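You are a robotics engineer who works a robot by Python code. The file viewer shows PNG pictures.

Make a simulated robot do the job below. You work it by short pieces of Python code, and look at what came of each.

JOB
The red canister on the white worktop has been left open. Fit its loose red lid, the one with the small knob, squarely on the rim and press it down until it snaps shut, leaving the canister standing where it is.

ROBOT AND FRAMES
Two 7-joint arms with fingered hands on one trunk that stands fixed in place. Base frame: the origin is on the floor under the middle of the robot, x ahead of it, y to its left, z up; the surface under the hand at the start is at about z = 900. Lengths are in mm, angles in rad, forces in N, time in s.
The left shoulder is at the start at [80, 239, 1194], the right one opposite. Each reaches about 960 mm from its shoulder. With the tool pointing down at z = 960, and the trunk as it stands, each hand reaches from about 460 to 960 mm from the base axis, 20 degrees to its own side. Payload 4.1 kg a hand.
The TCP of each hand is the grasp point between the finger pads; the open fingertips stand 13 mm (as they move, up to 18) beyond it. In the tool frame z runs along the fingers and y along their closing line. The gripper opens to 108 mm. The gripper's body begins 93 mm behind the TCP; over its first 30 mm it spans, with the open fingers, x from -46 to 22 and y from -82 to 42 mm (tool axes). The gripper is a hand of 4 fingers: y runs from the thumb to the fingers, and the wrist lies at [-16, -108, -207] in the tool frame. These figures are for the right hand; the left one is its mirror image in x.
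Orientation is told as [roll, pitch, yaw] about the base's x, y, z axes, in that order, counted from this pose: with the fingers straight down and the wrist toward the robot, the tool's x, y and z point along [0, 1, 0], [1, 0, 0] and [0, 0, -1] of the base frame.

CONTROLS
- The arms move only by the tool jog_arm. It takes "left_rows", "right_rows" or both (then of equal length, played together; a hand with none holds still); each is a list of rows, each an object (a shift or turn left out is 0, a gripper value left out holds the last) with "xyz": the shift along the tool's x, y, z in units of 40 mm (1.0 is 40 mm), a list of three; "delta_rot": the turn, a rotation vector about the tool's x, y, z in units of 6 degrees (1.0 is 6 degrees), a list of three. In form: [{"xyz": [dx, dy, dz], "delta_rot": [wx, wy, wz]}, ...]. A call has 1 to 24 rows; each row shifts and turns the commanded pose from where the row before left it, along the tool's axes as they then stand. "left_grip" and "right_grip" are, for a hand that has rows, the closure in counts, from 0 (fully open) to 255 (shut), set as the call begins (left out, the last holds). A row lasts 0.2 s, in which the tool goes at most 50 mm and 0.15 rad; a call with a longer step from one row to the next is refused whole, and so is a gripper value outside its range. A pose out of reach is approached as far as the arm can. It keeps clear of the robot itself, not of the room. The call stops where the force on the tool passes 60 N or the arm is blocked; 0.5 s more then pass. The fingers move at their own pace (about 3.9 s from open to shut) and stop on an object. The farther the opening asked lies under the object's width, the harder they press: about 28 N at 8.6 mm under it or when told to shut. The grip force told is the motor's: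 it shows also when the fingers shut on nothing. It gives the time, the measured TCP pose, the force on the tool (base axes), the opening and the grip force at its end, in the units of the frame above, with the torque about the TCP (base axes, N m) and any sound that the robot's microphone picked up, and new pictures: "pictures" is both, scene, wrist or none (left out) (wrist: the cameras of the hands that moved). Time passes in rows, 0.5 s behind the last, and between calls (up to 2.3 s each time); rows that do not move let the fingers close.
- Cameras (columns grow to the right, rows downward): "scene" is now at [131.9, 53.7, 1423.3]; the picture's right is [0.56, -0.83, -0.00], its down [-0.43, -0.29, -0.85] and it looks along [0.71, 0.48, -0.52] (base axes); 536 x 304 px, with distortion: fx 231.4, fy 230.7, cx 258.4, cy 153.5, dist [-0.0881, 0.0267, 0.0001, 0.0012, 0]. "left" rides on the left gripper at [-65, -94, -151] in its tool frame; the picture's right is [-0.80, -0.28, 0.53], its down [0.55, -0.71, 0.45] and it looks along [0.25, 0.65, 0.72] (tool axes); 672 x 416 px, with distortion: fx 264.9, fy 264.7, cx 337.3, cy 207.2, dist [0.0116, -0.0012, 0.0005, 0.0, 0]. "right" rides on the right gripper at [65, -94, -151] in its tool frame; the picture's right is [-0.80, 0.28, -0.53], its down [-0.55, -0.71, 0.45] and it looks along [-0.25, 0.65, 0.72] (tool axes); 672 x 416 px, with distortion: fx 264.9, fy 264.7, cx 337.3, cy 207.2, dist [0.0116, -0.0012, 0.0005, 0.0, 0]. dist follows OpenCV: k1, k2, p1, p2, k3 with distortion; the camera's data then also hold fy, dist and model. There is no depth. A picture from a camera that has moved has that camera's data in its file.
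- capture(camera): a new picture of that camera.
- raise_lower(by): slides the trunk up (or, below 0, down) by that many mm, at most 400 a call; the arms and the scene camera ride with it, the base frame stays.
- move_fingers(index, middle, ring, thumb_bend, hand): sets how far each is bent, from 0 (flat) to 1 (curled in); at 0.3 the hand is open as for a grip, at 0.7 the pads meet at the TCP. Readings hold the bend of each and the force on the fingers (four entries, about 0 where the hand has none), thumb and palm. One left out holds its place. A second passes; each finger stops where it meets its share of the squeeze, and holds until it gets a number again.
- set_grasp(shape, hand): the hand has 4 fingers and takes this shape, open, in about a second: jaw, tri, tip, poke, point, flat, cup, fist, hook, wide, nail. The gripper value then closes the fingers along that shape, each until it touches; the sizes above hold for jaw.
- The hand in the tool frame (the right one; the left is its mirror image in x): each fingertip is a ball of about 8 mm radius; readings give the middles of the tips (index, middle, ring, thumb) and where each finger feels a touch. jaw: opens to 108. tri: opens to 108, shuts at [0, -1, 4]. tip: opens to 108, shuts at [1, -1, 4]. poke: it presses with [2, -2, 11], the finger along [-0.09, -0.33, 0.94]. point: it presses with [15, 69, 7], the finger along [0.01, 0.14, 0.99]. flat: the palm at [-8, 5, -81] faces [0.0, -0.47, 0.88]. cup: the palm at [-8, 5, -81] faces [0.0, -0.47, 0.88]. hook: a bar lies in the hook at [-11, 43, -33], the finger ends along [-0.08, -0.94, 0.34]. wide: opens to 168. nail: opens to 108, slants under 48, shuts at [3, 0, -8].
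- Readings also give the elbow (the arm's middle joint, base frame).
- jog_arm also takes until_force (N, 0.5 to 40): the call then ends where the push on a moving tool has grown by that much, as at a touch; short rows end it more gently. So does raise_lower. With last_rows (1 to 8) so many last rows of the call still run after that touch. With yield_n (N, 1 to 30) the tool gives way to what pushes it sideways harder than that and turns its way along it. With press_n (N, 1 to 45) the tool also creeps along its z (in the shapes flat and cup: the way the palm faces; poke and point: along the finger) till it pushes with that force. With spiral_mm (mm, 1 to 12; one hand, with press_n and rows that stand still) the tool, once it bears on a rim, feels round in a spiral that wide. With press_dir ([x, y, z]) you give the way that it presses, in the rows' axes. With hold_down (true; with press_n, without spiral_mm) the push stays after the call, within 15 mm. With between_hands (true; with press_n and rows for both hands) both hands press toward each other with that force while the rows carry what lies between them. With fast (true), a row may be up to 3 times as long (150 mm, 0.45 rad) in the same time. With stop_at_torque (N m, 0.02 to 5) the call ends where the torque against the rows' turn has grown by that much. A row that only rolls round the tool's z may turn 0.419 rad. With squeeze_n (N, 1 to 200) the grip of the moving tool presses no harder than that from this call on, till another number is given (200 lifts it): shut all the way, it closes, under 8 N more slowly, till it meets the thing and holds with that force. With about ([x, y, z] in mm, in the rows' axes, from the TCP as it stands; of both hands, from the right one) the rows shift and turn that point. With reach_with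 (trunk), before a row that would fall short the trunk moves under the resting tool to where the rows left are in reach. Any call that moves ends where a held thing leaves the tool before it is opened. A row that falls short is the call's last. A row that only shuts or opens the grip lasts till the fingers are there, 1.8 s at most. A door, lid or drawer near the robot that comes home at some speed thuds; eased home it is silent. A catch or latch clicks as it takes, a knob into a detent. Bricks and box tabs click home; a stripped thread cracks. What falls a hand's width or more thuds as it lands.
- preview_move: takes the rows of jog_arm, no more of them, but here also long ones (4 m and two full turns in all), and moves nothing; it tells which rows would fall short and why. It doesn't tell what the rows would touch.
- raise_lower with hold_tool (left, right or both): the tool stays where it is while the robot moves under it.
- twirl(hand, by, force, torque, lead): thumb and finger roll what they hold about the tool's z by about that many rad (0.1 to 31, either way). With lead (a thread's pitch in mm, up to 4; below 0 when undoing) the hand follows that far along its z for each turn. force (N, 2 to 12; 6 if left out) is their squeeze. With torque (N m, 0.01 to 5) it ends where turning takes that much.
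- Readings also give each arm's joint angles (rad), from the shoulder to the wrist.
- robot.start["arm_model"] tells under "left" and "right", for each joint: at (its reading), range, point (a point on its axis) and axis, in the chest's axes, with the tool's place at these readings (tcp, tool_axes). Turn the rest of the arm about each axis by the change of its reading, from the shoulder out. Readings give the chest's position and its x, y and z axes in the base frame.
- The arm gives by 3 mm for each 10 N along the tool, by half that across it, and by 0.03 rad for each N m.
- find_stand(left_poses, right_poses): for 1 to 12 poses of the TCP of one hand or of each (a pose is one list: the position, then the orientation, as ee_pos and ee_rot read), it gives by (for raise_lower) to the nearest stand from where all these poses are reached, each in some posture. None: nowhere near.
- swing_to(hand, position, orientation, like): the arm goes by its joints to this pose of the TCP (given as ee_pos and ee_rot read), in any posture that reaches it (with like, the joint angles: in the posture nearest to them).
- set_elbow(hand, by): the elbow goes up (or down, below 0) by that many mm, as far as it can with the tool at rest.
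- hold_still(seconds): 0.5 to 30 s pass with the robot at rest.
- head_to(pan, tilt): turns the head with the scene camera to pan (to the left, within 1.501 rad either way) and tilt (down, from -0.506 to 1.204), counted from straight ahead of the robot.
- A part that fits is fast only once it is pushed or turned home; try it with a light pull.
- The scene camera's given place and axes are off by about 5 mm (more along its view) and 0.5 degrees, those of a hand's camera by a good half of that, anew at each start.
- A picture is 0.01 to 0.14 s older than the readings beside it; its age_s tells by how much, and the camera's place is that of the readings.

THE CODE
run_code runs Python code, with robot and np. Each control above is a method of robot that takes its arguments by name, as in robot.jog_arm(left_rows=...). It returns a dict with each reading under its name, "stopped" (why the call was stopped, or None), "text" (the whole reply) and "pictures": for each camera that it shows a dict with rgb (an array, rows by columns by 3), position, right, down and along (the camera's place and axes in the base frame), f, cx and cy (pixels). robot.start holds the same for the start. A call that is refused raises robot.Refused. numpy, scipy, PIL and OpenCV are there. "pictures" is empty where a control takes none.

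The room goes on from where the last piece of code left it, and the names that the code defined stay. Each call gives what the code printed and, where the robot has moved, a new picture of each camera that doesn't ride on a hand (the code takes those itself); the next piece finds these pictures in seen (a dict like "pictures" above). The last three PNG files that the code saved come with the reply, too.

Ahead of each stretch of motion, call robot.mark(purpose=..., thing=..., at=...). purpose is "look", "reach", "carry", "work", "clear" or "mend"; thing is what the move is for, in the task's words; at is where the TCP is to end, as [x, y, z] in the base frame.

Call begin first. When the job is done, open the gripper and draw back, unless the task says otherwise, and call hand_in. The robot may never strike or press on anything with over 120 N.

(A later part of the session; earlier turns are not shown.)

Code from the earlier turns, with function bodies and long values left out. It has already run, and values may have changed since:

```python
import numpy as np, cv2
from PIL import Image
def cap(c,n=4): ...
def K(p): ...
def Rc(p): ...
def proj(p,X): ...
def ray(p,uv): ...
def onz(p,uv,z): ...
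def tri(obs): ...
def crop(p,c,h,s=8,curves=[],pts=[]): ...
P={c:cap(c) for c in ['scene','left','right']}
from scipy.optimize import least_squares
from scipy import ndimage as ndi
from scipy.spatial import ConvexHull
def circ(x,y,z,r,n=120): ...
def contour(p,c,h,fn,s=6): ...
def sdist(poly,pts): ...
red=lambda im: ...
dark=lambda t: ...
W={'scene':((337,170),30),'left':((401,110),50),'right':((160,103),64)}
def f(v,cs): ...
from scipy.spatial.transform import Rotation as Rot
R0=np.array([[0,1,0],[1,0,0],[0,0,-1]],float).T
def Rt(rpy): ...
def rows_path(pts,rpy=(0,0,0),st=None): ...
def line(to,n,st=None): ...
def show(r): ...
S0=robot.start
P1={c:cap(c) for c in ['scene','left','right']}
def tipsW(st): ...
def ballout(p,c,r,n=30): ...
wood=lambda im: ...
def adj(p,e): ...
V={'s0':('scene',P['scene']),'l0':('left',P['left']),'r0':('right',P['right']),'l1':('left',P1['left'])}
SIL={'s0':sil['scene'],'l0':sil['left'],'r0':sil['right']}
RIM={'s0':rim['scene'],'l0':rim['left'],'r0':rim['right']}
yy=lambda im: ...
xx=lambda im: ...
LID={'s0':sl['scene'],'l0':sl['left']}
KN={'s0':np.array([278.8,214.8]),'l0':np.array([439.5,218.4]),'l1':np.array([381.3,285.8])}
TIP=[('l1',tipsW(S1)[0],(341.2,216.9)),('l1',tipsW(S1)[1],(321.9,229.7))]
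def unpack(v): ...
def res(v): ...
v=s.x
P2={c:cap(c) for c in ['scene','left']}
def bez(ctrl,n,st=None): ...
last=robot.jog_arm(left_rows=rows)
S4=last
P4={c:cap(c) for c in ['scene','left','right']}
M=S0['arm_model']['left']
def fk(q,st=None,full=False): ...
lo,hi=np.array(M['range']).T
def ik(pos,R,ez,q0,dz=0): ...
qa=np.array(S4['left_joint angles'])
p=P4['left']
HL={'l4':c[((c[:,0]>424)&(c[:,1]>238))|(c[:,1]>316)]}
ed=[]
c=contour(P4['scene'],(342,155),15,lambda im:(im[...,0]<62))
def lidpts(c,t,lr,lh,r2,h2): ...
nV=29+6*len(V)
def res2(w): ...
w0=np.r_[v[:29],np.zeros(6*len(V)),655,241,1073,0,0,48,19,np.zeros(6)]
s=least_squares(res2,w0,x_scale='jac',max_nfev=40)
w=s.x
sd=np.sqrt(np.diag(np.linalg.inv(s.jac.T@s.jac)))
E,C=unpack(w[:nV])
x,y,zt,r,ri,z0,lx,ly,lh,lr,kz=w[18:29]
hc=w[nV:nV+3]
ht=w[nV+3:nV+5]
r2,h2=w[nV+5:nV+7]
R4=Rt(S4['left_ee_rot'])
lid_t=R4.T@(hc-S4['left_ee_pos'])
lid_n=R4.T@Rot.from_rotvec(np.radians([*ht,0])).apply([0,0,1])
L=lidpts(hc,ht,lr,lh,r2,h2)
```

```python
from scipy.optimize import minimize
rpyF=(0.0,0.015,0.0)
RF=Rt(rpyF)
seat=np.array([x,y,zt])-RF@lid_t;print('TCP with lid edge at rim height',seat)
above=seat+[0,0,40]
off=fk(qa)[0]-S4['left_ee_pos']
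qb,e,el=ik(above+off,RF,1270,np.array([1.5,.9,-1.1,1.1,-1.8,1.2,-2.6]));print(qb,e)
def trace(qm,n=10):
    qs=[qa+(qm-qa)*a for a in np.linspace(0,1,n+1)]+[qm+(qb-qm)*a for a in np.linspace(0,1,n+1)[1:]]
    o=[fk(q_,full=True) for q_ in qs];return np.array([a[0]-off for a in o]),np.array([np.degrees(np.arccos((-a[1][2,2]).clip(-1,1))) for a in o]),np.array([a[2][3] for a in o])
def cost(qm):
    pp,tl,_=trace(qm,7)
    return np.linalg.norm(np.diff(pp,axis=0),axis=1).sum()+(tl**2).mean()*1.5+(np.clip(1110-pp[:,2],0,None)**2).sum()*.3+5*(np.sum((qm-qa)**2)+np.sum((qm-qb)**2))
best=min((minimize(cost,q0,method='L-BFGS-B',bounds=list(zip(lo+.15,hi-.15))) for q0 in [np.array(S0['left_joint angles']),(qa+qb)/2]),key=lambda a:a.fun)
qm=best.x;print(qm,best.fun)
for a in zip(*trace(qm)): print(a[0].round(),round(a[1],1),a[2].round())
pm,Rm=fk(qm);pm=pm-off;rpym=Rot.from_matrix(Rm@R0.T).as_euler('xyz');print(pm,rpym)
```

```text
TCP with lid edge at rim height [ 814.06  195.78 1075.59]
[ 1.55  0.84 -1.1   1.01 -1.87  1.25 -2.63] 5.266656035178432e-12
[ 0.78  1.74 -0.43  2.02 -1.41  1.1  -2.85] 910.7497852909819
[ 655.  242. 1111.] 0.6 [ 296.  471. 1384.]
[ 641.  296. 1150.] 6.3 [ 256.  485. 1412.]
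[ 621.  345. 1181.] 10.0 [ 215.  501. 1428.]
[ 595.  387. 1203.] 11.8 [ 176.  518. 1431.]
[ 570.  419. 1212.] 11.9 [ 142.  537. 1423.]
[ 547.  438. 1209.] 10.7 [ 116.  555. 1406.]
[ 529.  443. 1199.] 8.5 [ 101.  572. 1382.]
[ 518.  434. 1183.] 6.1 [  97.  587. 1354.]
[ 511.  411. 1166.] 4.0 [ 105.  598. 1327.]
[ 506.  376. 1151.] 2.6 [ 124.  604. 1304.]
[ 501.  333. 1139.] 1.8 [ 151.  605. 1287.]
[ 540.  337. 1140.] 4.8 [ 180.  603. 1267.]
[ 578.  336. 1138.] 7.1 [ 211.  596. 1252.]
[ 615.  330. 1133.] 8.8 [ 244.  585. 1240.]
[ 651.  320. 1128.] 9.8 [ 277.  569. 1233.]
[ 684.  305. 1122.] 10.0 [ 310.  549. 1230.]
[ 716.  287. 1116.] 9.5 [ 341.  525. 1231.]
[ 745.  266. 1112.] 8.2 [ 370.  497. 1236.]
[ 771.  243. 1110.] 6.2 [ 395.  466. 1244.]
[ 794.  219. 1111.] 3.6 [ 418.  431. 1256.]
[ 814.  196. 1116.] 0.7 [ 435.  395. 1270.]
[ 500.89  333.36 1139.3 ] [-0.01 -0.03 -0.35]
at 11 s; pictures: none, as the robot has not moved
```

View /workdir/runs/start0/a.png

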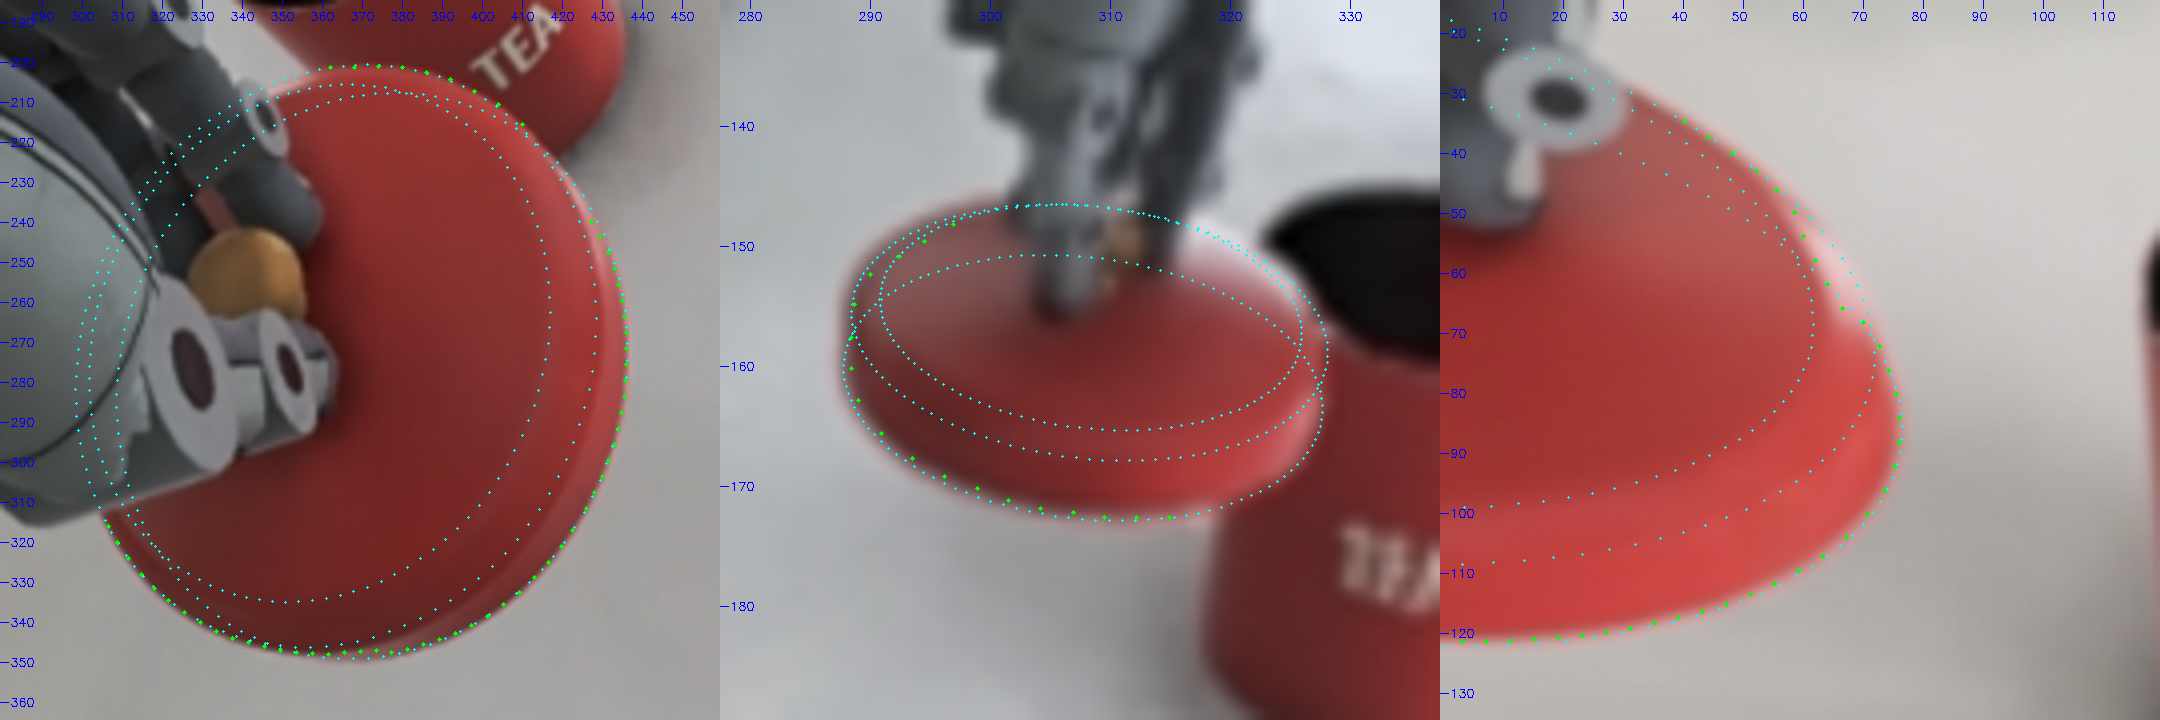

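```python
robot.mark(purpose='mend',thing='red lid (bring the shoulder out of its joint limits)',at=[float(a) for a in pm])
try:
    last=robot.swing_to(hand='left',position=[float(a) for a in pm],orientation=[float(a) for a in rpym],like=[float(a) for a in qm])
    show(last);S5=last
    rows=rows_path(line(above,14),rpyF);print(robot.preview_move(left_rows=rows)['text'])
    P5={c:cap(c) for c in ['left']}
    im=Image.fromarray(P5['left']['rgb']); im.resize((im.width*2,im.height*2),Image.LANCZOS).save('left.png')
except robot.Refused as ex: print('refused',ex)
```

```text
refused it found no way there; nothing moved
at 11 s; pictures: scene
```

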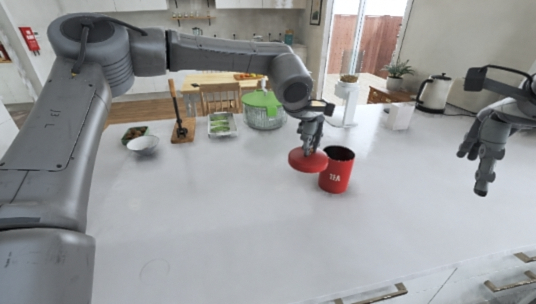

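```python
def rows_poses(poses,st=None):
    st=st or last
    p=np.array(st['left_ee_pos'],float);R=Rt(st['left_ee_rot']);rows=[]
    for q,rpy in poses:
        R2=Rt(rpy)
        rows.append({'xyz':list(map(float,R.T@(np.array(q)-p)/40)),'delta_rot':list(map(float,Rot.from_matrix(R.T@R2).as_rotvec()/np.radians(6)))});p=np.array(q,float);R=R2
    return rows
p0=np.array(last['left_ee_pos'])
for via,yw in [([500,333,1140],-.35),([480,350,1140],0),([450,350,1180],0),([500,420,1130],-.3),([403,348,1242],0),([450,400,1120],0),([520,480,1130],0),([460,330,1150],-.3)]:
    via=np.array(via,float)
    ps=[(p0+(via-p0)*a,(0,0,yw*a)) for a in np.arange(1,11)/10]+[(via+(above-via)*a,(0,.015*a,yw*(1-a))) for a in np.arange(1,15)/14]
    rr=robot.preview_move(left_rows=rows_poses(ps));print(via,yw,rr['text'].split('\n')[0])
print(rr.keys())
```

```text
[ 500.  333. 1140.] -0.35 left hand would fall short: row 18, 19, 20, 21, 22, 23, 24 (row 18: joint 1, 2 at its end (1 is at the shoulder); short by 4.0 mm and 0.0 rad; another posture of the arm reaches the last pose; with reach_with the robot looks for a place from which the rows are in reach)
[ 480.  350. 1140.] 0 left hand would fall short: row 19, 20, 21, 22, 23, 24 (row 19: joint 1, 2 at its end (1 is at the shoulder); short by 27.0 mm and 0.0 rad; another posture of the arm reaches the last pose; with reach_with the robot looks for a place from which the rows are in reach)
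[ 450.  350. 1180.] 0 left hand would fall short: row 19, 20, 21, 22, 23, 24 (row 19: joint 1, 2 at its end (1 is at the shoulder); short by 16.0 mm and 0.0 rad; another posture of the arm reaches the last pose; with reach_with the robot looks for a place from which the rows are in reach)
[ 500.  420. 1130.] -0.3 left hand would fall short: row 10, 18, 19, 20, 21, 22, 23, 24 (row 10: joint 1, 7 at its end (1 is at the shoulder); short by 24.0 mm and 0.035 rad; another posture of the arm reaches the last pose; with reach_with the robot looks for a place from which the rows are in reach)
[ 403.  348. 1242.] 0 left hand would fall short: row 20, 21, 22, 23, 24 (row 20: joint 1, 2 at its end (1 is at the shoulder); short by 34.0 mm and 0.0 rad; another posture of the arm reaches the last pose; with reach_with the robot looks for a place from which the rows are in reach)
[ 450.  400. 1120.] 0 left hand would fall short: row 19, 20, 21, 22, 23, 24 (row 19: joint 1, 2 at its end (1 is at the shoulder); short by 9.0 mm and 0.0 rad; another posture of the arm reaches the last pose; with reach_with the robot looks for a place from which the rows are in reach)
[ 520.  480. 1130.] 0 left hand would fall short: row 19, 20, 21, 22, 23, 24 (row 19: joint 1, 2 at its end (1 is at the shoulder); short by 15.0 mm and 0.0 rad; another posture of the arm reaches the last pose; with reach_with the robot looks for a place from which the rows are in reach)
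[ 460.  330. 1150.] -0.3 left hand would fall short: row 19, 20, 21, 22, 23, 24 (row 19: joint 1, 2 at its end (1 is at the shoulder); short by 20.0 mm and 0.017 rad; another posture of the arm reaches the last pose; with reach_with the robot looks for a place from which the rows are in reach)
dict_keys(['stopped', 'text', 'left hand would fall short', 'left fingertips at the last pose, as now bent (base frame)', 'pictures'])
at 11 s; pictures: scene
```

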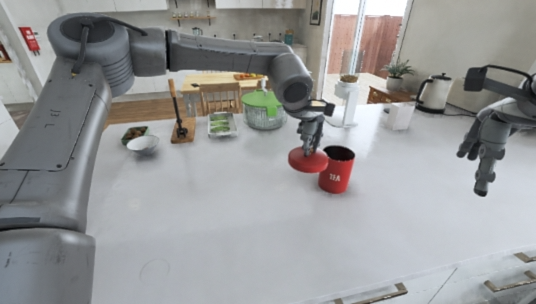

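```python
cands=[]
for mg in [.45,.6]:
    l2=lo+mg;h2_=hi-mg
    b_=minimize(cost,np.clip(qm,l2,h2_),method='L-BFGS-B',bounds=list(zip(l2,h2_)));cands.append(b_.x);print(b_.x,b_.fun)
done=False
for qc in cands:
    pm,Rm=fk(qc);pm=pm-off;rpym=Rot.from_matrix(Rm@R0.T).as_euler('xyz');pp,tl,_=trace(qc);print(pm,rpym,pp[:,2].min(),pp[:,1].max(),tl.max())
    robot.mark(purpose='mend',thing='red lid (bring the shoulder out of its joint limits)',at=[float(a) for a in pm])
    try:
        last=robot.swing_to(hand='left',position=[float(a) for a in pm],orientation=[float(a) for a in rpym],like=[float(a) for a in qc])
        show(last);S5=last;done=True;break
    except robot.Refused as ex: print('refused',ex)
if done:
    rows=rows_path(line(above,14),rpyF);print(robot.preview_move(left_rows=rows)['text'])
    P5={c:cap(c) for c in ['left']}
    im=Image.fromarray(P5['left']['rgb']); im.resize((im.width*2,im.height*2),Image.LANCZOS).save('left.png')
```

```text
[ 0.82  1.69 -0.41  2.06 -1.59  1.24 -2.55] 920.1049720851038
[ 1.03  1.61 -0.58  1.91 -1.68  1.39 -2.4 ] 951.1900880778155
[ 504.87  339.25 1135.49] [-0.01 -0.02 -0.13] 1110.9 455.12686980604695 12.00513295434822
refused it found no way there; nothing moved
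[ 550.58  365.66 1151.78] [-0.03  0.    0.1 ] 1110.9 504.0385215495182 12.691525262794993
refused it found no way there; nothing moved
at 11 s; pictures: scene
```

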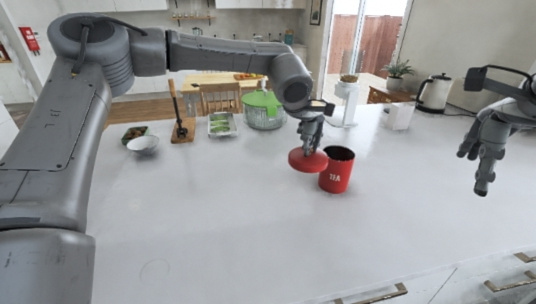

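```python
def ik1(pos,R,q1,q0):
    def f(u):
        p,Rr=fk(np.r_[q1,u]);return np.r_[p-off-pos,300*Rot.from_matrix(Rr@R.T).as_rotvec()]
    s=least_squares(f,np.clip(q0[1:],lo[1:]+.02,hi[1:]-.02),bounds=(lo[1:]+.01,hi[1:]-.01));q=np.r_[q1,s.x];return q,np.linalg.norm(s.fun),fk(q,full=True)[2][3]
for via,yw in [([505,339,1135],-.13),([480,350,1130],-.1),([470,380,1120],-.1),([450,350,1130],0),([430,350,1130],0)]:
    print(via,yw);q0=qa.copy()
    for q1 in np.arange(-1.1,1.6,.25):
        q0,e,el=ik1(np.array(via,float),Rt((0,0,yw)),q1,q0);print('  ',q0,round(e,1),el.round())
```

```text
[505, 339, 1135] -0.13
   [-1.1   2.04  1.33  1.96 -1.48  1.01 -2.59] 0.0 [ 140.  579. 1350.]
   [-0.85  2.06  1.06  1.96 -1.44  0.98 -2.6 ] 0.0 [ 137.  575. 1361.]
   [-0.6   2.08  0.79  1.97 -1.4   0.92 -2.61] 0.0 [ 134.  569. 1375.]
   [-0.35  2.14  0.48  1.99 -1.33  0.84 -2.63] 0.0 [ 129.  558. 1397.]
   [-0.1   2.36  0.04  2.02 -1.09  0.57 -2.78] 0.0 [ 118.  508. 1463.]
   [ 0.15  2.17 -0.07  2.08 -1.25  0.71 -2.71] 28.7 [  88.  554. 1413.]
   [ 0.4   1.7  -0.    2.08 -1.56  1.2  -2.61] 29.6 [ 133.  612. 1262.]
   [ 0.65  1.31  0.05  2.05 -1.78  1.69 -2.61] 2.1 [ 231.  589. 1158.]
   [ 0.9   1.69 -0.5   2.06 -1.58  1.25 -2.55] 0.0 [ 170.  602. 1284.]
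   [ 1.15  1.76 -0.81  2.07 -1.54  1.16 -2.55] 0.0 [ 159.  597. 1311.]
   [ 1.4   1.79 -1.1   2.08 -1.53  1.11 -2.55] 0.0 [ 154.  594. 1327.]
[480, 350, 1130] -0.1
   [-1.1   1.97  1.35  2.03 -1.5   1.04 -2.56] 0.0 [ 116.  588. 1341.]
   [-0.85  1.97  1.09  2.03 -1.48  1.03 -2.56] 0.0 [ 114.  587. 1345.]
   [-0.6   1.98  0.84  2.04 -1.46  1.01 -2.56] 0.0 [ 113.  585. 1350.]
   [-0.35  2.    0.57  2.05 -1.44  0.98 -2.57] 0.0 [ 111.  582. 1358.]
   [-0.1   2.05  0.28  2.07 -1.39  0.91 -2.58] 0.0 [ 106.  574. 1377.]
   [ 0.15  2.17 -0.06  2.1  -1.3   0.76 -2.64] 7.7 [  88.  554. 1412.]
   [ 0.4   1.74 -0.    2.11 -1.56  1.23 -2.55] 9.9 [ 127.  610. 1276.]
   [ 0.65  1.77 -0.27  2.11 -1.55  1.21 -2.53] 0.0 [ 136.  606. 1292.]
   [ 0.9   1.84 -0.58  2.12 -1.52  1.13 -2.54] 0.0 [ 127.  600. 1317.]
   [ 1.15  1.86 -0.85  2.13 -1.51  1.1  -2.54] 0.0 [ 124.  598. 1326.]
   [ 1.4   1.87 -1.12  2.14 -1.52  1.08 -2.54] 0.0 [ 122.  596. 1333.]
[470, 380, 1120] -0.1
   [-1.1   1.89  1.31  2.02 -1.49  1.02 -2.65] 0.0 [  89.  597. 1328.]
   [-0.85  1.89  1.07  2.03 -1.48  1.03 -2.65] 0.0 [  90.  598. 1325.]
   [-0.6   1.88  0.83  2.04 -1.48  1.04 -2.65] 0.0 [  91.  599. 1321.]
   [-0.35  1.87  0.6   2.05 -1.48  1.06 -2.65] 0.0 [  93.  602. 1315.]
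   [-0.1   1.83  0.38  2.06 -1.5   1.11 -2.64] 0.0 [  97.  606. 1302.]
   [ 0.15  1.72  0.22  2.08 -1.56  1.24 -2.63] 0.0 [ 112.  614. 1263.]
   [ 0.4   1.31  0.3   2.1  -1.77  1.71 -2.68] 0.0 [ 183.  602. 1132.]
   [ 0.65  1.14  0.24  2.06 -1.89  2.   -2.68] 33.5 [ 260.  567. 1111.]
   [ 0.9   1.98 -0.72  2.12 -1.44  0.96 -2.66] 0.0 [  86.  592. 1345.]
   [ 1.15  1.97 -0.96  2.13 -1.46  0.98 -2.65] 0.0 [  88.  595. 1340.]
   [ 1.4   1.96 -1.21  2.14 -1.48  0.99 -2.65] 0.0 [  89.  596. 1336.]
[450, 350, 1130] 0
   [-1.1   1.92  1.41  2.13 -1.57  1.14 -2.4 ] 0.0 [  97.  593. 1335.]
   [-0.85  1.92  1.16  2.13 -1.55  1.14 -2.4 ] 0.0 [  98.  594. 1334.]
   [-0.6   1.92  0.92  2.14 -1.54  1.14 -2.39] 0.0 [  98.  594. 1334.]
   [-0.35  1.92  0.68  2.15 -1.53  1.14 -2.39] 0.0 [  99.  595. 1333.]
   [-0.1   1.91  0.44  2.16 -1.53  1.14 -2.39] 0.0 [ 100.  595. 1331.]
   [ 0.15  1.9   0.2   2.18 -1.53  1.16 -2.39] 0.0 [ 102.  597. 1327.]
   [ 0.4   2.   -0.12  2.19 -1.48  1.05 -2.4 ] 0.0 [  90.  585. 1359.]
   [ 0.65  1.94 -0.33  2.21 -1.51  1.11 -2.39] 0.0 [  97.  593. 1341.]
   [ 0.9   1.93 -0.58  2.22 -1.52  1.12 -2.39] 0.0 [  98.  594. 1339.]
   [ 1.15  1.93 -0.83  2.23 -1.54  1.13 -2.38] 0.0 [  99.  595. 1338.]
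   [ 1.4   1.93 -1.09  2.24 -1.55  1.13 -2.38] 0.0 [  99.  595. 1338.]
[430, 350, 1130] 0
   [-1.1   1.87  1.43  2.18 -1.56  1.16 -2.39] 0.0 [  81.  597. 1328.]
   [-0.85  1.87  1.2   2.18 -1.55  1.17 -2.39] 0.0 [  83.  599. 1324.]
   [-0.6   1.86  0.97  2.19 -1.55  1.19 -2.39] 0.0 [  86.  601. 1319.]
   [-0.35  1.85  0.74  2.2  -1.54  1.22 -2.38] 0.0 [  89.  603. 1311.]
   [-0.1   1.81  0.52  2.21 -1.55  1.26 -2.38] 0.0 [  95.  607. 1299.]
   [ 0.15  1.73  0.33  2.23 -1.58  1.36 -2.38] 0.0 [ 110.  613. 1270.]
   [ 0.4   1.46  0.28  2.24 -1.69  1.68 -2.4 ] 0.0 [ 163.  612. 1184.]
   [ 0.65  1.24  0.22  2.24 -1.78  2.   -2.39] 21.3 [ 242.  582. 1140.]
   [ 0.9   2.03 -0.61  2.27 -1.48  1.05 -2.39] 0.0 [  71.  586. 1358.]
   [ 1.15  2.   -0.84  2.28 -1.51  1.09 -2.39] 0.0 [  75.  591. 1348.]
   [ 1.4   1.99 -1.08  2.29 -1.53  1.12 -2.38] 0.0 [  78.  594. 1341.]
at 11 s; pictures: none, as the robot has not moved
```

```python
via=np.array([455,365,1125.])
rows=rows_path(line(via,10),rpyF);pv=robot.preview_move(left_rows=rows)['text'];print(pv)
if pv.startswith('every row'):
    robot.mark(purpose='mend',thing='red lid (bring the shoulder out of its joint limits)',at=list(map(float,via)))
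    last=robot.jog_arm(left_rows=rows);show(last);S5=last
    qa=np.array(last['left_joint angles']);off=fk(qa)[0]-last['left_ee_pos'];print(off)
    for tgt in [above+[0,0,10],[700,250,1135],[600,300,1130],[530,335,1130]]:
        qb,e,el=ik(np.array(tgt)+off,RF,1290,np.array([1.4,1.2,-1.1,1.6,-1.8,1.2,-2.5]));print(tgt,qb)
        for a in np.linspace(0,1,9):
            pp,RR,pts=fk(qa+(qb-qa)*a,full=True);print('  ',(pp-off).round(),round(np.degrees(np.arccos(-RR[2,2].clip(-1,1)))),pts[3].round())
```

```text
every row is in reach
left fingertips at the last pose, as now bent (base frame): [[469.0, 354.0, 1119.0], [470.0, 374.0, 1119.0], [452.0, 391.0, 1194.0], [442.0, 363.0, 1121.0]]
time: 13.4
left_ee_pos: [455.3, 362.9, 1124.9]
left_ee_rot: [-0.002, 0.018, 0.0]
left_ft_force: [0.4, -1.1, -0.9]
left_wrist_torque: [-0.01, -0.01, 0.03]
left_grip_width: 11.7
left_finger_force: 18.4
left_shape: tri
left_bend: [0.66, 0.66, 1.0, 0.66]
left_finger forces: [12.0, 6.8, 0.0, 0.0, 18.2, 0.0]
left_fingertips: [[-10.1, 12.7, 3.7], [10.3, 14.3, 4.0], [27.5, -5.2, -71.4], [0.1, -14.6, 2.6]]
left_touch: [[-7.2, 10.8, 4.9], [7.3, 10.2, 1.3], -, [0.3, -10.1, 3.5]]
left_joint angles: [-0.66, 1.909, 0.949, 2.108, -1.534, 1.126, -2.44]
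left_elbow: [97.8, 593.9, 1328.3]
left joints allow a turn about the tool's z of: [0.349, -5.585]
trunk travel left (down, up): [-698.0, 242.0]
chest position: [3.5, 1.0, 1193.2]
chest axes: [[1.0, 0.0, -0.0035], [0.0, 1.0, -0.0011], [0.0035, 0.0011, 1.0]]
head pan, tilt: [0.593, 0.543]
[-4.92 -1.38  4.69]
[ 814.06  195.78 1125.59] [ 1.61  0.85 -1.21  1.   -1.78  1.21 -2.62]
   [ 455.  363. 1125.] 1 [  95.  596. 1330.]
   [ 489.  428. 1136.] 7 [  78.  611. 1285.]
   [ 524.  471. 1123.] 15 [  90.  620. 1232.]
   [ 569.  480. 1095.] 21 [ 129.  619. 1184.]
   [ 626.  452. 1066.] 26 [ 191.  603. 1153.]
   [ 685.  394. 1048.] 26 [ 265.  572. 1147.]
   [ 737.  319. 1049.] 22 [ 339.  525. 1170.]
   [ 780.  249. 1072.] 14 [ 398.  464. 1220.]
   [ 814.  196. 1126.] 1 [ 432.  394. 1290.]
[700, 250, 1135] [ 1.5   1.17 -1.09  1.52 -1.8   1.32 -2.44]
   [ 455.  363. 1125.] 1 [  95.  596. 1330.]
   [ 476.  405. 1131.] 4 [  84.  608. 1299.]
   [ 499.  431. 1126.] 9 [  90.  616. 1262.]
   [ 528.  436. 1113.] 13 [ 116.  619. 1228.]
   [ 564.  419. 1100.] 16 [ 159.  614. 1204.]
   [ 604.  384. 1092.] 16 [ 212.  599. 1196.]
   [ 641.  338. 1094.] 14 [ 269.  574. 1207.]
   [ 673.  290. 1108.] 9 [ 321.  540. 1240.]
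   [ 700.  250. 1135.] 1 [ 360.  497. 1290.]
[600, 300, 1130] [ 1.36  1.44 -0.97  1.85 -1.74  1.33 -2.37]
   [ 455.  363. 1125.] 1 [  95.  596. 1330.]
   [ 466.  388. 1127.] 2 [  88.  604. 1310.]
   [ 479.  403. 1124.] 4 [  92.  610. 1287.]
   [ 496.  406. 1118.] 7 [ 107.  615. 1265.]
   [ 516.  397. 1112.] 8 [ 133.  615. 1249.]
   [ 539.  378. 1109.] 9 [ 166.  610. 1241.]
   [ 561.  352. 1110.] 8 [ 204.  599. 1244.]
   [ 582.  325. 1116.] 5 [ 242.  583. 1261.]
   [ 600.  300. 1130.] 1 [ 274.  562. 1290.]
[530, 335, 1130] [ 1.14  1.63 -0.75  2.03 -1.67  1.31 -2.39]
   [ 455.  363. 1125.] 1 [  95.  596. 1330.]
   [ 460.  378. 1126.] 0 [  91.  601. 1319.]
   [ 466.  387. 1125.] 2 [  93.  605. 1305.]
   [ 474.  390. 1123.] 3 [ 100.  609. 1292.]
   [ 484.  386. 1121.] 3 [ 114.  611. 1281.]
   [ 496.  378. 1120.] 4 [ 132.  611. 1274.]
   [ 508.  365. 1120.] 3 [ 154.  608. 1273.]
   [ 519.  350. 1124.] 2 [ 178.  602. 1278.]
   [ 530.  335. 1130.] 1 [ 201.  593. 1290.]
at 13 s; pictures: scene
```

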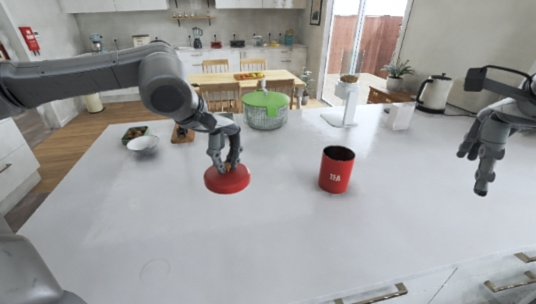

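```python
tgt=np.array([600,300,1130.])
qb,e,el=ik(tgt+off,RF,1290,np.array([1.4,1.2,-1.1,1.6,-1.8,1.2,-2.5]))
robot.mark(purpose='carry',thing='red lid',at=[814,196,1075])
try:
    last=robot.swing_to(hand='left',position=list(map(float,tgt)),orientation=list(rpyF),like=list(map(float,qb)))
    show(last);S6=last
    rows=rows_path(line(above,12)+[seat,seat-[0,0,25]],rpyF);print(robot.preview_move(left_rows=rows)['text'])
    P6={c:cap(c) for c in ['left','scene']}
    q=adj(P6['left'],E['left'])
    def heldpts(st):
        Lt=(L-S4['left_ee_pos'])@R4
        return Lt@Rt(st['left_ee_rot']).T+st['left_ee_pos']
    Image.fromarray(crop(q,(370,225),140,4,[heldpts(S6)[:240],circ(x,y,zt,r),circ(x,y,z0,r)])).save('a.png')
except robot.Refused as ex: print('refused',ex)
```

```text
refused it found no way there; nothing moved
at 13 s; pictures: scene
```

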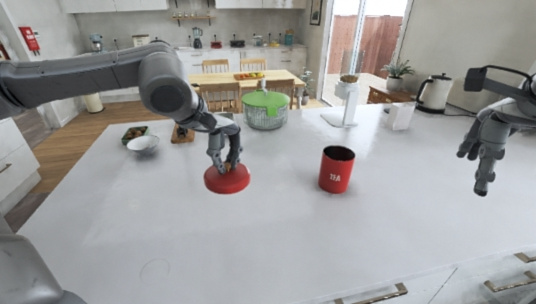

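```python
def heldpts(st):
    Lt=(L-S4['left_ee_pos'])@R4
    return Lt@Rt(st['left_ee_rot']).T+st['left_ee_pos']
tgt=np.array([525,337,1130.])
qb,e,el=ik(tgt+off,RF,1280,np.array([1.1,1.6,-.7,2.0,-1.7,1.3,-2.4]));print(qb)
ok=False
try:
    last=robot.swing_to(hand='left',position=list(map(float,tgt)),orientation=list(rpyF),like=list(map(float,qb)));ok=True
except robot.Refused as ex: print('refused',ex)
if not ok:
    q0=qa.copy()
    for q1 in np.arange(-.6,.8,.15):
        q0,e,el=ik1(np.array(last['left_ee_pos']),RF,q1,q0);print('  ',q0,round(e,1),el.round())
    robot.mark(purpose='mend',thing='red lid (lower the elbow so the arm reaches the canister)',at=last['left_ee_pos'])
    last=robot.set_elbow(hand='left',by=-130)
show(last);S6=last
rows=rows_path(line(above,14)+[seat,seat-[0,0,25]],rpyF);print(robot.preview_move(left_rows=rows)['text'])
```

```text
[ 1.05  1.62 -0.63  2.03 -1.67  1.35 -2.39]
time: 17.1
left_ee_pos: [524.4, 337.5, 1129.6]
left_ee_rot: [0.003, 0.016, -0.001]
left_ft_force: [0.4, -0.2, -1.8]
left_wrist_torque: [0.01, 0.0, 0.04]
left_grip_width: 12.3
left_finger_force: 18.1
left_shape: tri
left_bend: [0.67, 0.66, 1.0, 0.65]
left_finger forces: [11.0, 9.6, 0.0, 0.0, 19.7, 0.1]
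left_fingertips: [[-9.0, 13.6, 3.8], [10.2, 13.1, 4.4], [27.5, -5.2, -71.4], [0.1, -14.6, 2.6]]
left_touch: [[-5.2, 10.7, 3.8], [9.4, 9.7, 2.7], -, [0.8, -10.2, 2.8]]
left_joint angles: [1.031, 1.618, -0.611, 2.039, -1.682, 1.349, -2.391]
left_elbow: [196.0, 596.2, 1276.1]
trunk travel left (down, up): [-698.0, 242.0]
chest position: [4.7, 0.8, 1190.8]
chest axes: [[1.0, 0.0, -0.0039], [0.0, 1.0, -0.0011], [0.0039, 0.0011, 1.0]]
head pan, tilt: [0.593, 0.543]
every row is in reach
left fingertips at the last pose, as now bent (base frame): [[828.0, 186.0, 1047.0], [828.0, 205.0, 1047.0], [811.0, 222.0, 1122.0], [801.0, 195.0, 1049.0]]
at 17 s; pictures: scene
```

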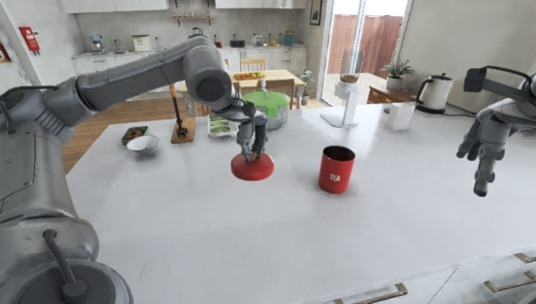

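```python
P6={c:cap(c) for c in ['left','scene']}
tgt=seat+[0,0,20]
rows=rows_path(bez([[700,250,1130],[seat[0]-10,seat[1]+5,1128],tgt],15),rpyF)
pv=robot.preview_move(left_rows=rows)['text'];print(pv)
assert pv.startswith('every row')
robot.mark(purpose='carry',thing='red lid',at=list(map(float,seat)))
last=robot.jog_arm(left_rows=rows);show(last);S7=last
P7={c:cap(c) for c in ['left','scene','right']}
def view3(Pp,st,name='a.png',ov=True):
    cv=[heldpts(st)[:120],circ(x,y,zt,r),circ(x,y,z0,r)] if ov else []
    Image.fromarray(np.hstack([crop(adj(Pp['left'],E['left']),(375,285),90,4,cv),crop(adj(Pp['scene'],E['scene']),(338,155),45,8,cv),crop(adj(Pp['right'],E['right']),(160,85),90,4,cv)])).save(name)
view3(P7,S7);view3(P7,S7,'b.png',False)
```

```text
every row is in reach
left fingertips at the last pose, as now bent (base frame): [[828.0, 187.0, 1092.0], [828.0, 206.0, 1092.0], [811.0, 223.0, 1167.0], [801.0, 196.0, 1094.0]]
time: 20.6
left_ee_pos: [814.9, 195.9, 1096.3]
left_ee_rot: [0.001, 0.018, -0.001]
left_ft_force: [0.1, 0.3, -1.5]
left_wrist_torque: [0.03, 0.0, -0.02]
left_grip_width: 12.3
left_finger_force: 18.1
left_shape: tri
left_bend: [0.67, 0.66, 1.0, 0.65]
left_finger forces: [12.1, 9.0, 0.1, 0.0, 18.5, 0.1]
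left_fingertips: [[-9.7, 12.2, 4.5], [10.2, 13.1, 4.4], [27.5, -5.2, -71.4], [0.2, -15.0, 2.6]]
left_touch: [[-4.9, 10.9, 5.0], [8.3, 10.6, 3.1], -, [-0.4, -11.2, 2.7]]
left_joint angles: [1.421, 0.796, -0.869, 1.059, -2.049, 1.339, -2.641]
left_elbow: [442.8, 397.4, 1223.7]
left joints allow a turn about the tool's z of: [0.175, -1.396]
trunk travel left (down, up): [-698.0, 242.0]
chest position: [6.6, 0.0, 1192.1]
chest axes: [[1.0, 0.0, -0.0052], [0.0, 1.0, -0.0003], [0.0052, 0.0003, 1.0]]
head pan, tilt: [0.593, 0.543]
at 21 s; pictures: scene
```

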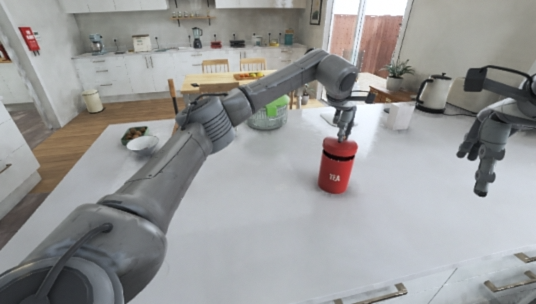

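View /workdir/runs/start0/a.png

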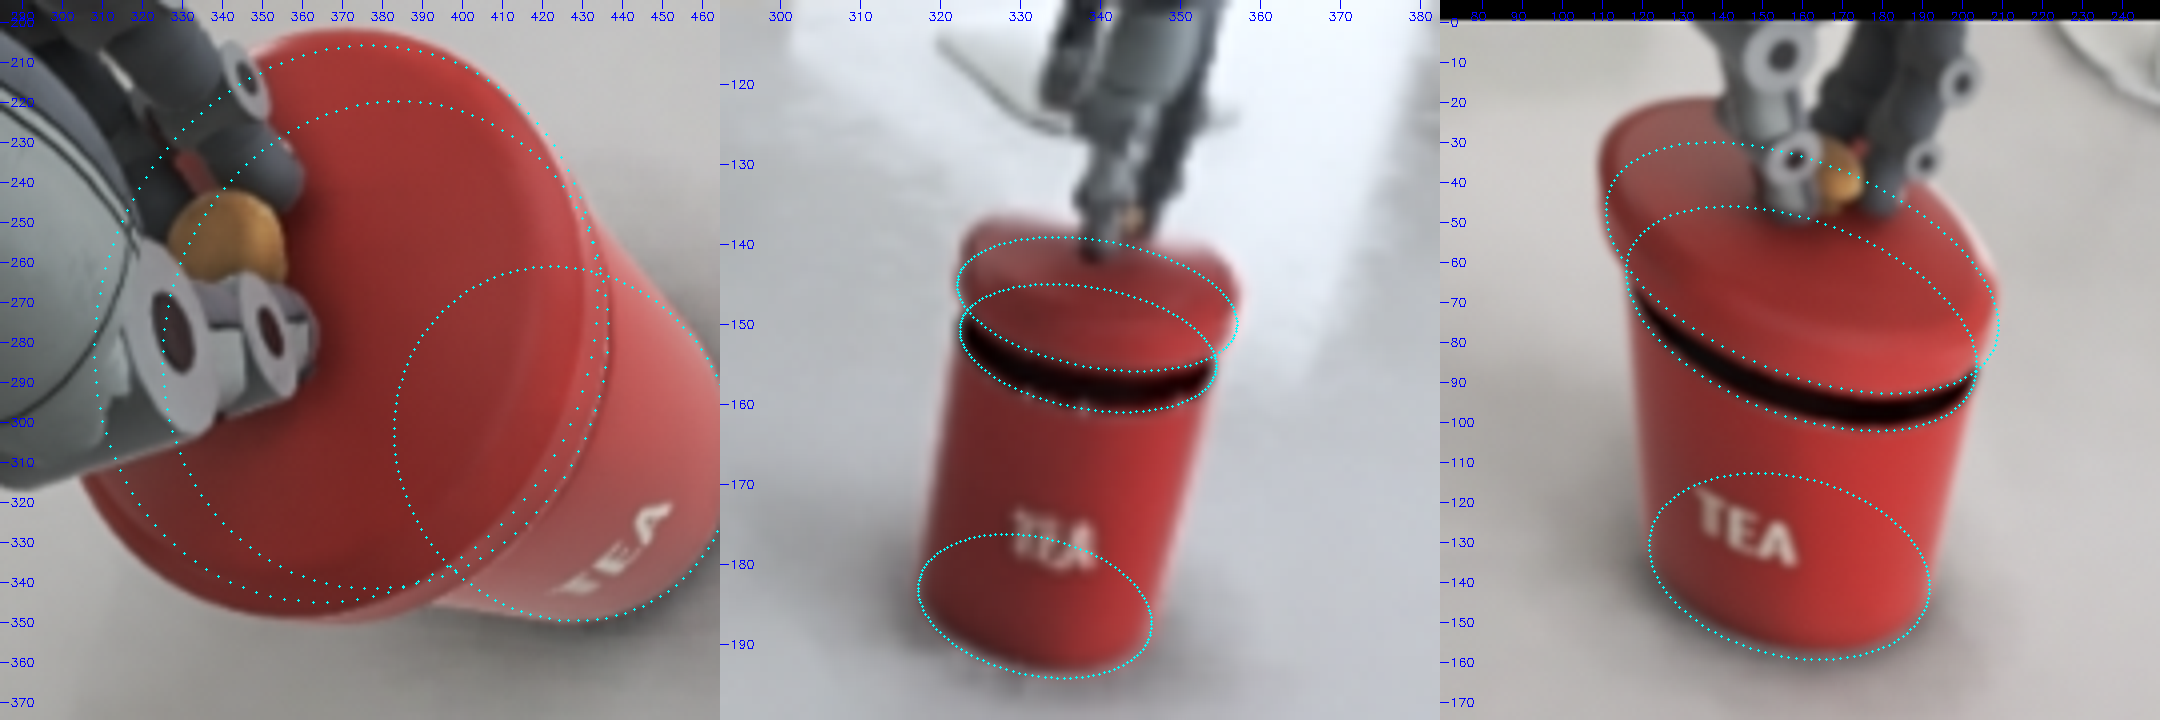

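View /workdir/runs/start0/b.png

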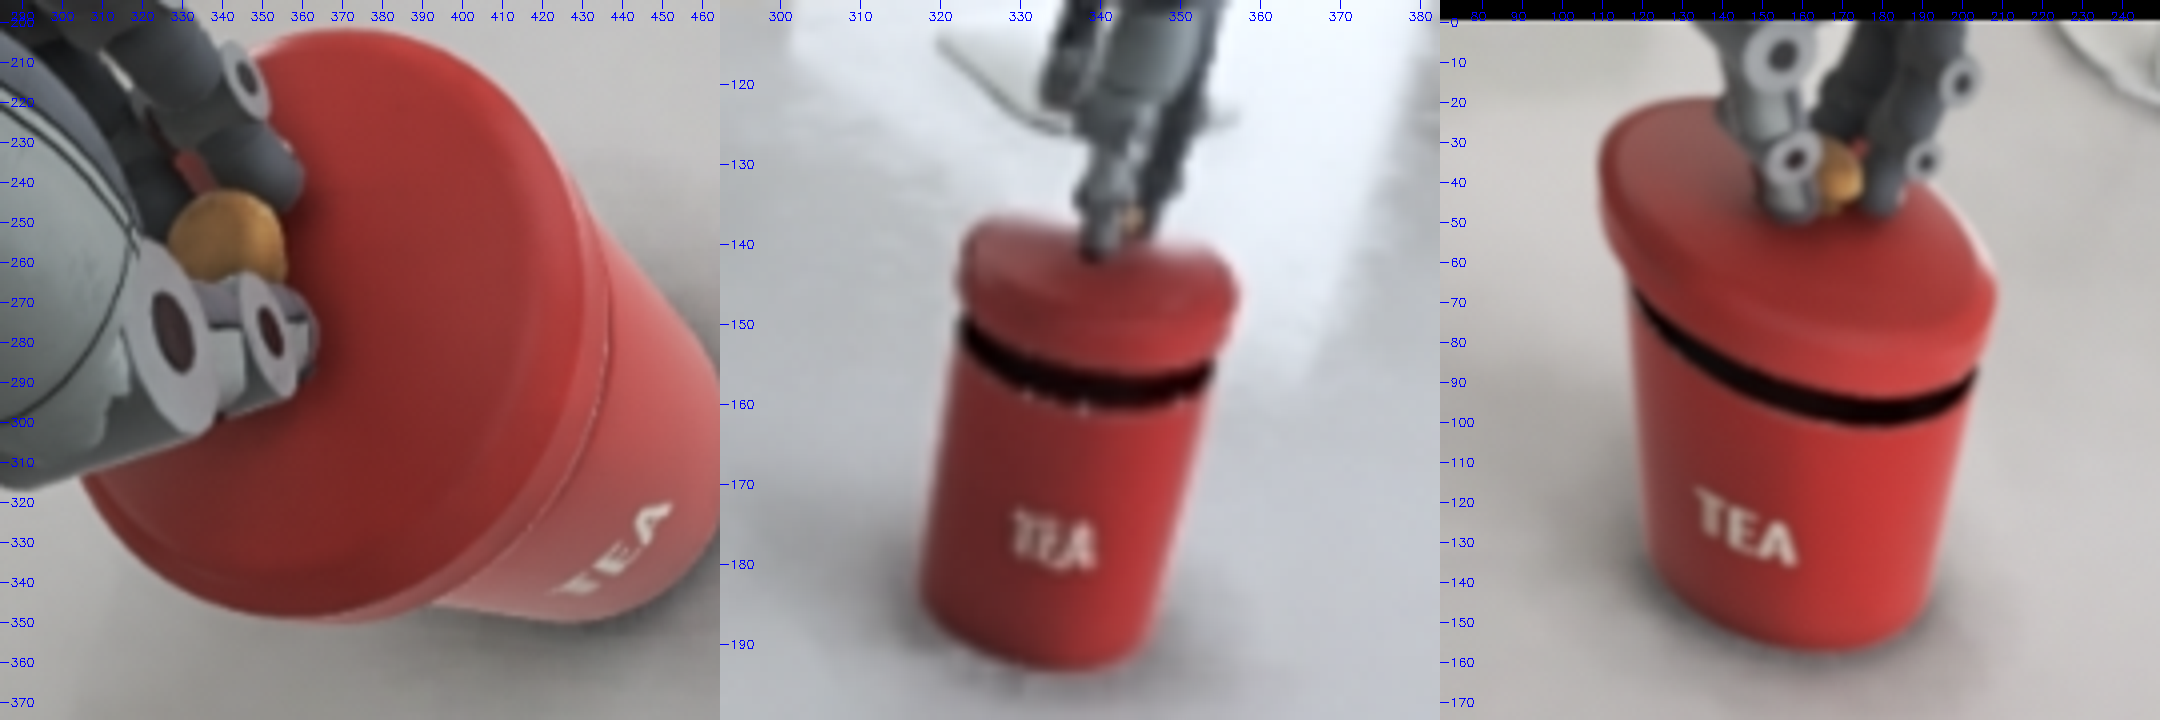

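```python
def edges(p,pts3,keep,hw=3.0,n=160,chan=None):
    uv=proj(p,pts3);h=ConvexHull(uv);poly=uv[h.vertices];poly=np.r_[poly,poly[:1]]
    d=np.r_[0,np.cumsum(np.linalg.norm(np.diff(poly,axis=0),axis=1))];t=np.linspace(0,d[-1],n,endpoint=False)
    q=np.c_[np.interp(t,d,poly[:,0]),np.interp(t,d,poly[:,1])];tg=np.roll(q,-1,0)-np.roll(q,1,0);tg/=np.linalg.norm(tg,axis=1)[:,None];nm=np.c_[tg[:,1],-tg[:,0]]
    im=p['rgb'].astype(float)@[.3,.59,.11];im=ndi.gaussian_filter(im,.5);out=[];ss=np.arange(-hw,hw+.01,.05)
    for a,b,tt in zip(q,nm,tg):
        if not keep(*a): continue
        pr=sum(ndi.map_coordinates(im,[a[1]+ss*b[1]+k*tt[1],a[0]+ss*b[0]+k*tt[0]],order=3) for k in (-1,0,1))/3
        g=np.abs(np.gradient(pr))/.05;i=np.argmax(g)
        if 2<i<len(ss)-3 and g[i]>6: out.append(a+ss[i]*b)
    return np.array(out)
def canpts(x,y,zt,r,z0): return np.r_[circ(x,y,zt,r),circ(x,y,z0+4,r),circ(x,y,z0,r-4)]
def lid2(c,t,lr,lh,lr2): return np.r_[circ(0,0,0,lr),circ(0,0,lh,lr2)]@Rot.from_rotvec(np.radians([t[0],t[1],0])).as_matrix().T+c
VV={'l1':('left',P1['left']),'l2':('left',P2['left']),'l0':('left',P['left']),'s0':('scene',P['scene']),'r0':('right',P['right']),'l4':('left',P4['left']),'l7':('left',P7['left']),'s7':('scene',P7['scene']),'r7':('right',P7['right'])}
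CC={k:(C[k] if k in C else adj(p,E[c])) for k,(c,p) in VV.items()}
CP=canpts(x,y,zt,r,z0);RP=circ(x,y,zt,r);L0=lid2([lx,ly,z0],[0,0],lr,lh,lr-1);L7=heldpts(S7)[:240]
T=lambda u,v:True
OB=[('can',k,edges(CC[k],CP,T,2)) for k in ['l1','l0','s0','r0']]+[('rim',k,edges(CC[k],RP,T,2)) for k in ['l1','l0','s0','r0','l4']]
OB+=[('can','l7',edges(CC['l7'],CP,lambda u,v:(u>438 and v>250) or (u>402 and v>340),2.5)),('can','s7',edges(CC['s7'],CP,lambda u,v:v>157,2)),('can','r7',edges(CC['r7'],CP,lambda u,v:v>95 or (u<130 and v>72),2.5))]
OB+=[('rim','s7',edges(CC['s7'],RP,lambda u,v:v>153+(u-323)*.16 and 325<u<352,1.7)),('rim','r7',edges(CC['r7'],RP,lambda u,v:v>72+(u-118)*.28 and 125<u<197,2.5))]
OB+=[('l0','l0',edges(CC['l0'],L0,T,2)),('l0','s0',edges(CC['s0'],L0,T,2)),('l0','l1',edges(CC['l1'],L0,lambda u,v:not(u<375 and 288<v<338),2.5)),('l0','l2',edges(CC['l2'],L0,lambda u,v:u>358 or v>332,2.5))]
OB+=[('l7','l7',edges(CC['l7'],L7,lambda u,v:(u>360 and v<238) or (v>320 and u<388),3.5)),('l7','s7',edges(CC['s7'],L7,lambda u,v:v>142 or u<329,1.7)),('l7','r7',edges(CC['r7'],L7,lambda u,v:v>66 or u<134,2.5))]
def unp(w):
    E={'scene':w[0:6],'left':w[6:12],'right':w[12:18]}
    return E,{k:adj(adj(p,E[c]),w[35+6*i:41+6*i]) for i,(k,(c,p)) in enumerate(VV.items())}
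def res3(w):
    E,C=unp(w);x,y,zt,r,ri,z0,lx,ly,lh,lr,kz,lr2=w[18:30];hc=w[30:33];ht=w[33:35]
    mod={'can':canpts(x,y,zt,r,z0),'rim':circ(x,y,zt,ri),'l0':lid2([lx,ly,z0],[0,0],lr,lh,lr2),'l7':lid2(hc,ht,lr,lh,lr2)}
    wt=lambda d:np.sign(d)*np.sqrt(2*.1*(np.sqrt(1+d*d/.1)-1))/np.sqrt(len(d))*4/.3
    o=[wt(sdist(proj(C[k],mod[m]),e)) for m,k,e in OB if len(e)]
    for k in KN: o.append((proj(C[k],[lx,ly,kz])[0]-KN[k])/.4)
    o.append((proj(C['l7'],hc+Rot.from_rotvec(np.radians([*ht,0])).apply([0,0,kz-z0]))[0]-[341.0,257.0])/.7)
    for k,X,uv in TIP: o.append((proj(C[k],X)[0]-uv)/1.2)
    o.append(E['scene']/[3,3,5,.35,.35,.35]);o.append(E['left']/[2,2,3,.25,.25,.25]);o.append(E['right']/[2,2,3,.25,.25,.25])
    o.append(w[35:]/np.tile([.5,.5,.5,.08,.08,.08],len(VV)));o.append([(z0-900)/5])
    return np.concatenate(o)
w3=np.r_[w[:29],lr-1,L7[:120].mean(0),0,0,np.zeros(6*len(VV))]
s=least_squares(res3,w3,x_scale='jac',max_nfev=25);w3=s.x;cov=np.linalg.inv(s.jac.T@s.jac)
print(s.cost,w3[18:35],np.sqrt(np.diag(cov))[18:35]);dlt=w3[30:33]-w3[18:21];print('lid - rim',dlt,'tilt',w3[33:35])
E3,C3=unp(w3);m7=[lid2(w3[30:33],w3[33:35],w3[27],w3[26],w3[29]),circ(*w3[18:22])]
Image.fromarray(np.hstack([crop(C3[k],c_,h_,s_,m7,np.concatenate([e for m,kk,e in OB if kk==k and len(e)])[::2]) for k,c_,h_,s_ in [('l7',(385,285),90,4),('s7',(338,155),45,8),('r7',(160,85),90,4)]])).save('a.png')
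```

```text
155.01985306816854 [ 818.87  197.17 1036.43   51.59   51.07  899.23  552.15  268.68   16.1
   54.49  937.45   54.53  816.86  198.11 1055.57    2.6    -0.46] [1.44 0.89 1.44 0.13 0.14 1.54 1.29 0.84 0.55 0.21 1.56 0.17 1.41 0.89
 1.49 0.35 0.46]
lid - rim [-2.01  0.94 19.13] tilt [ 2.6  -0.46]
at 21 s; pictures: none, as the robot has not moved
```

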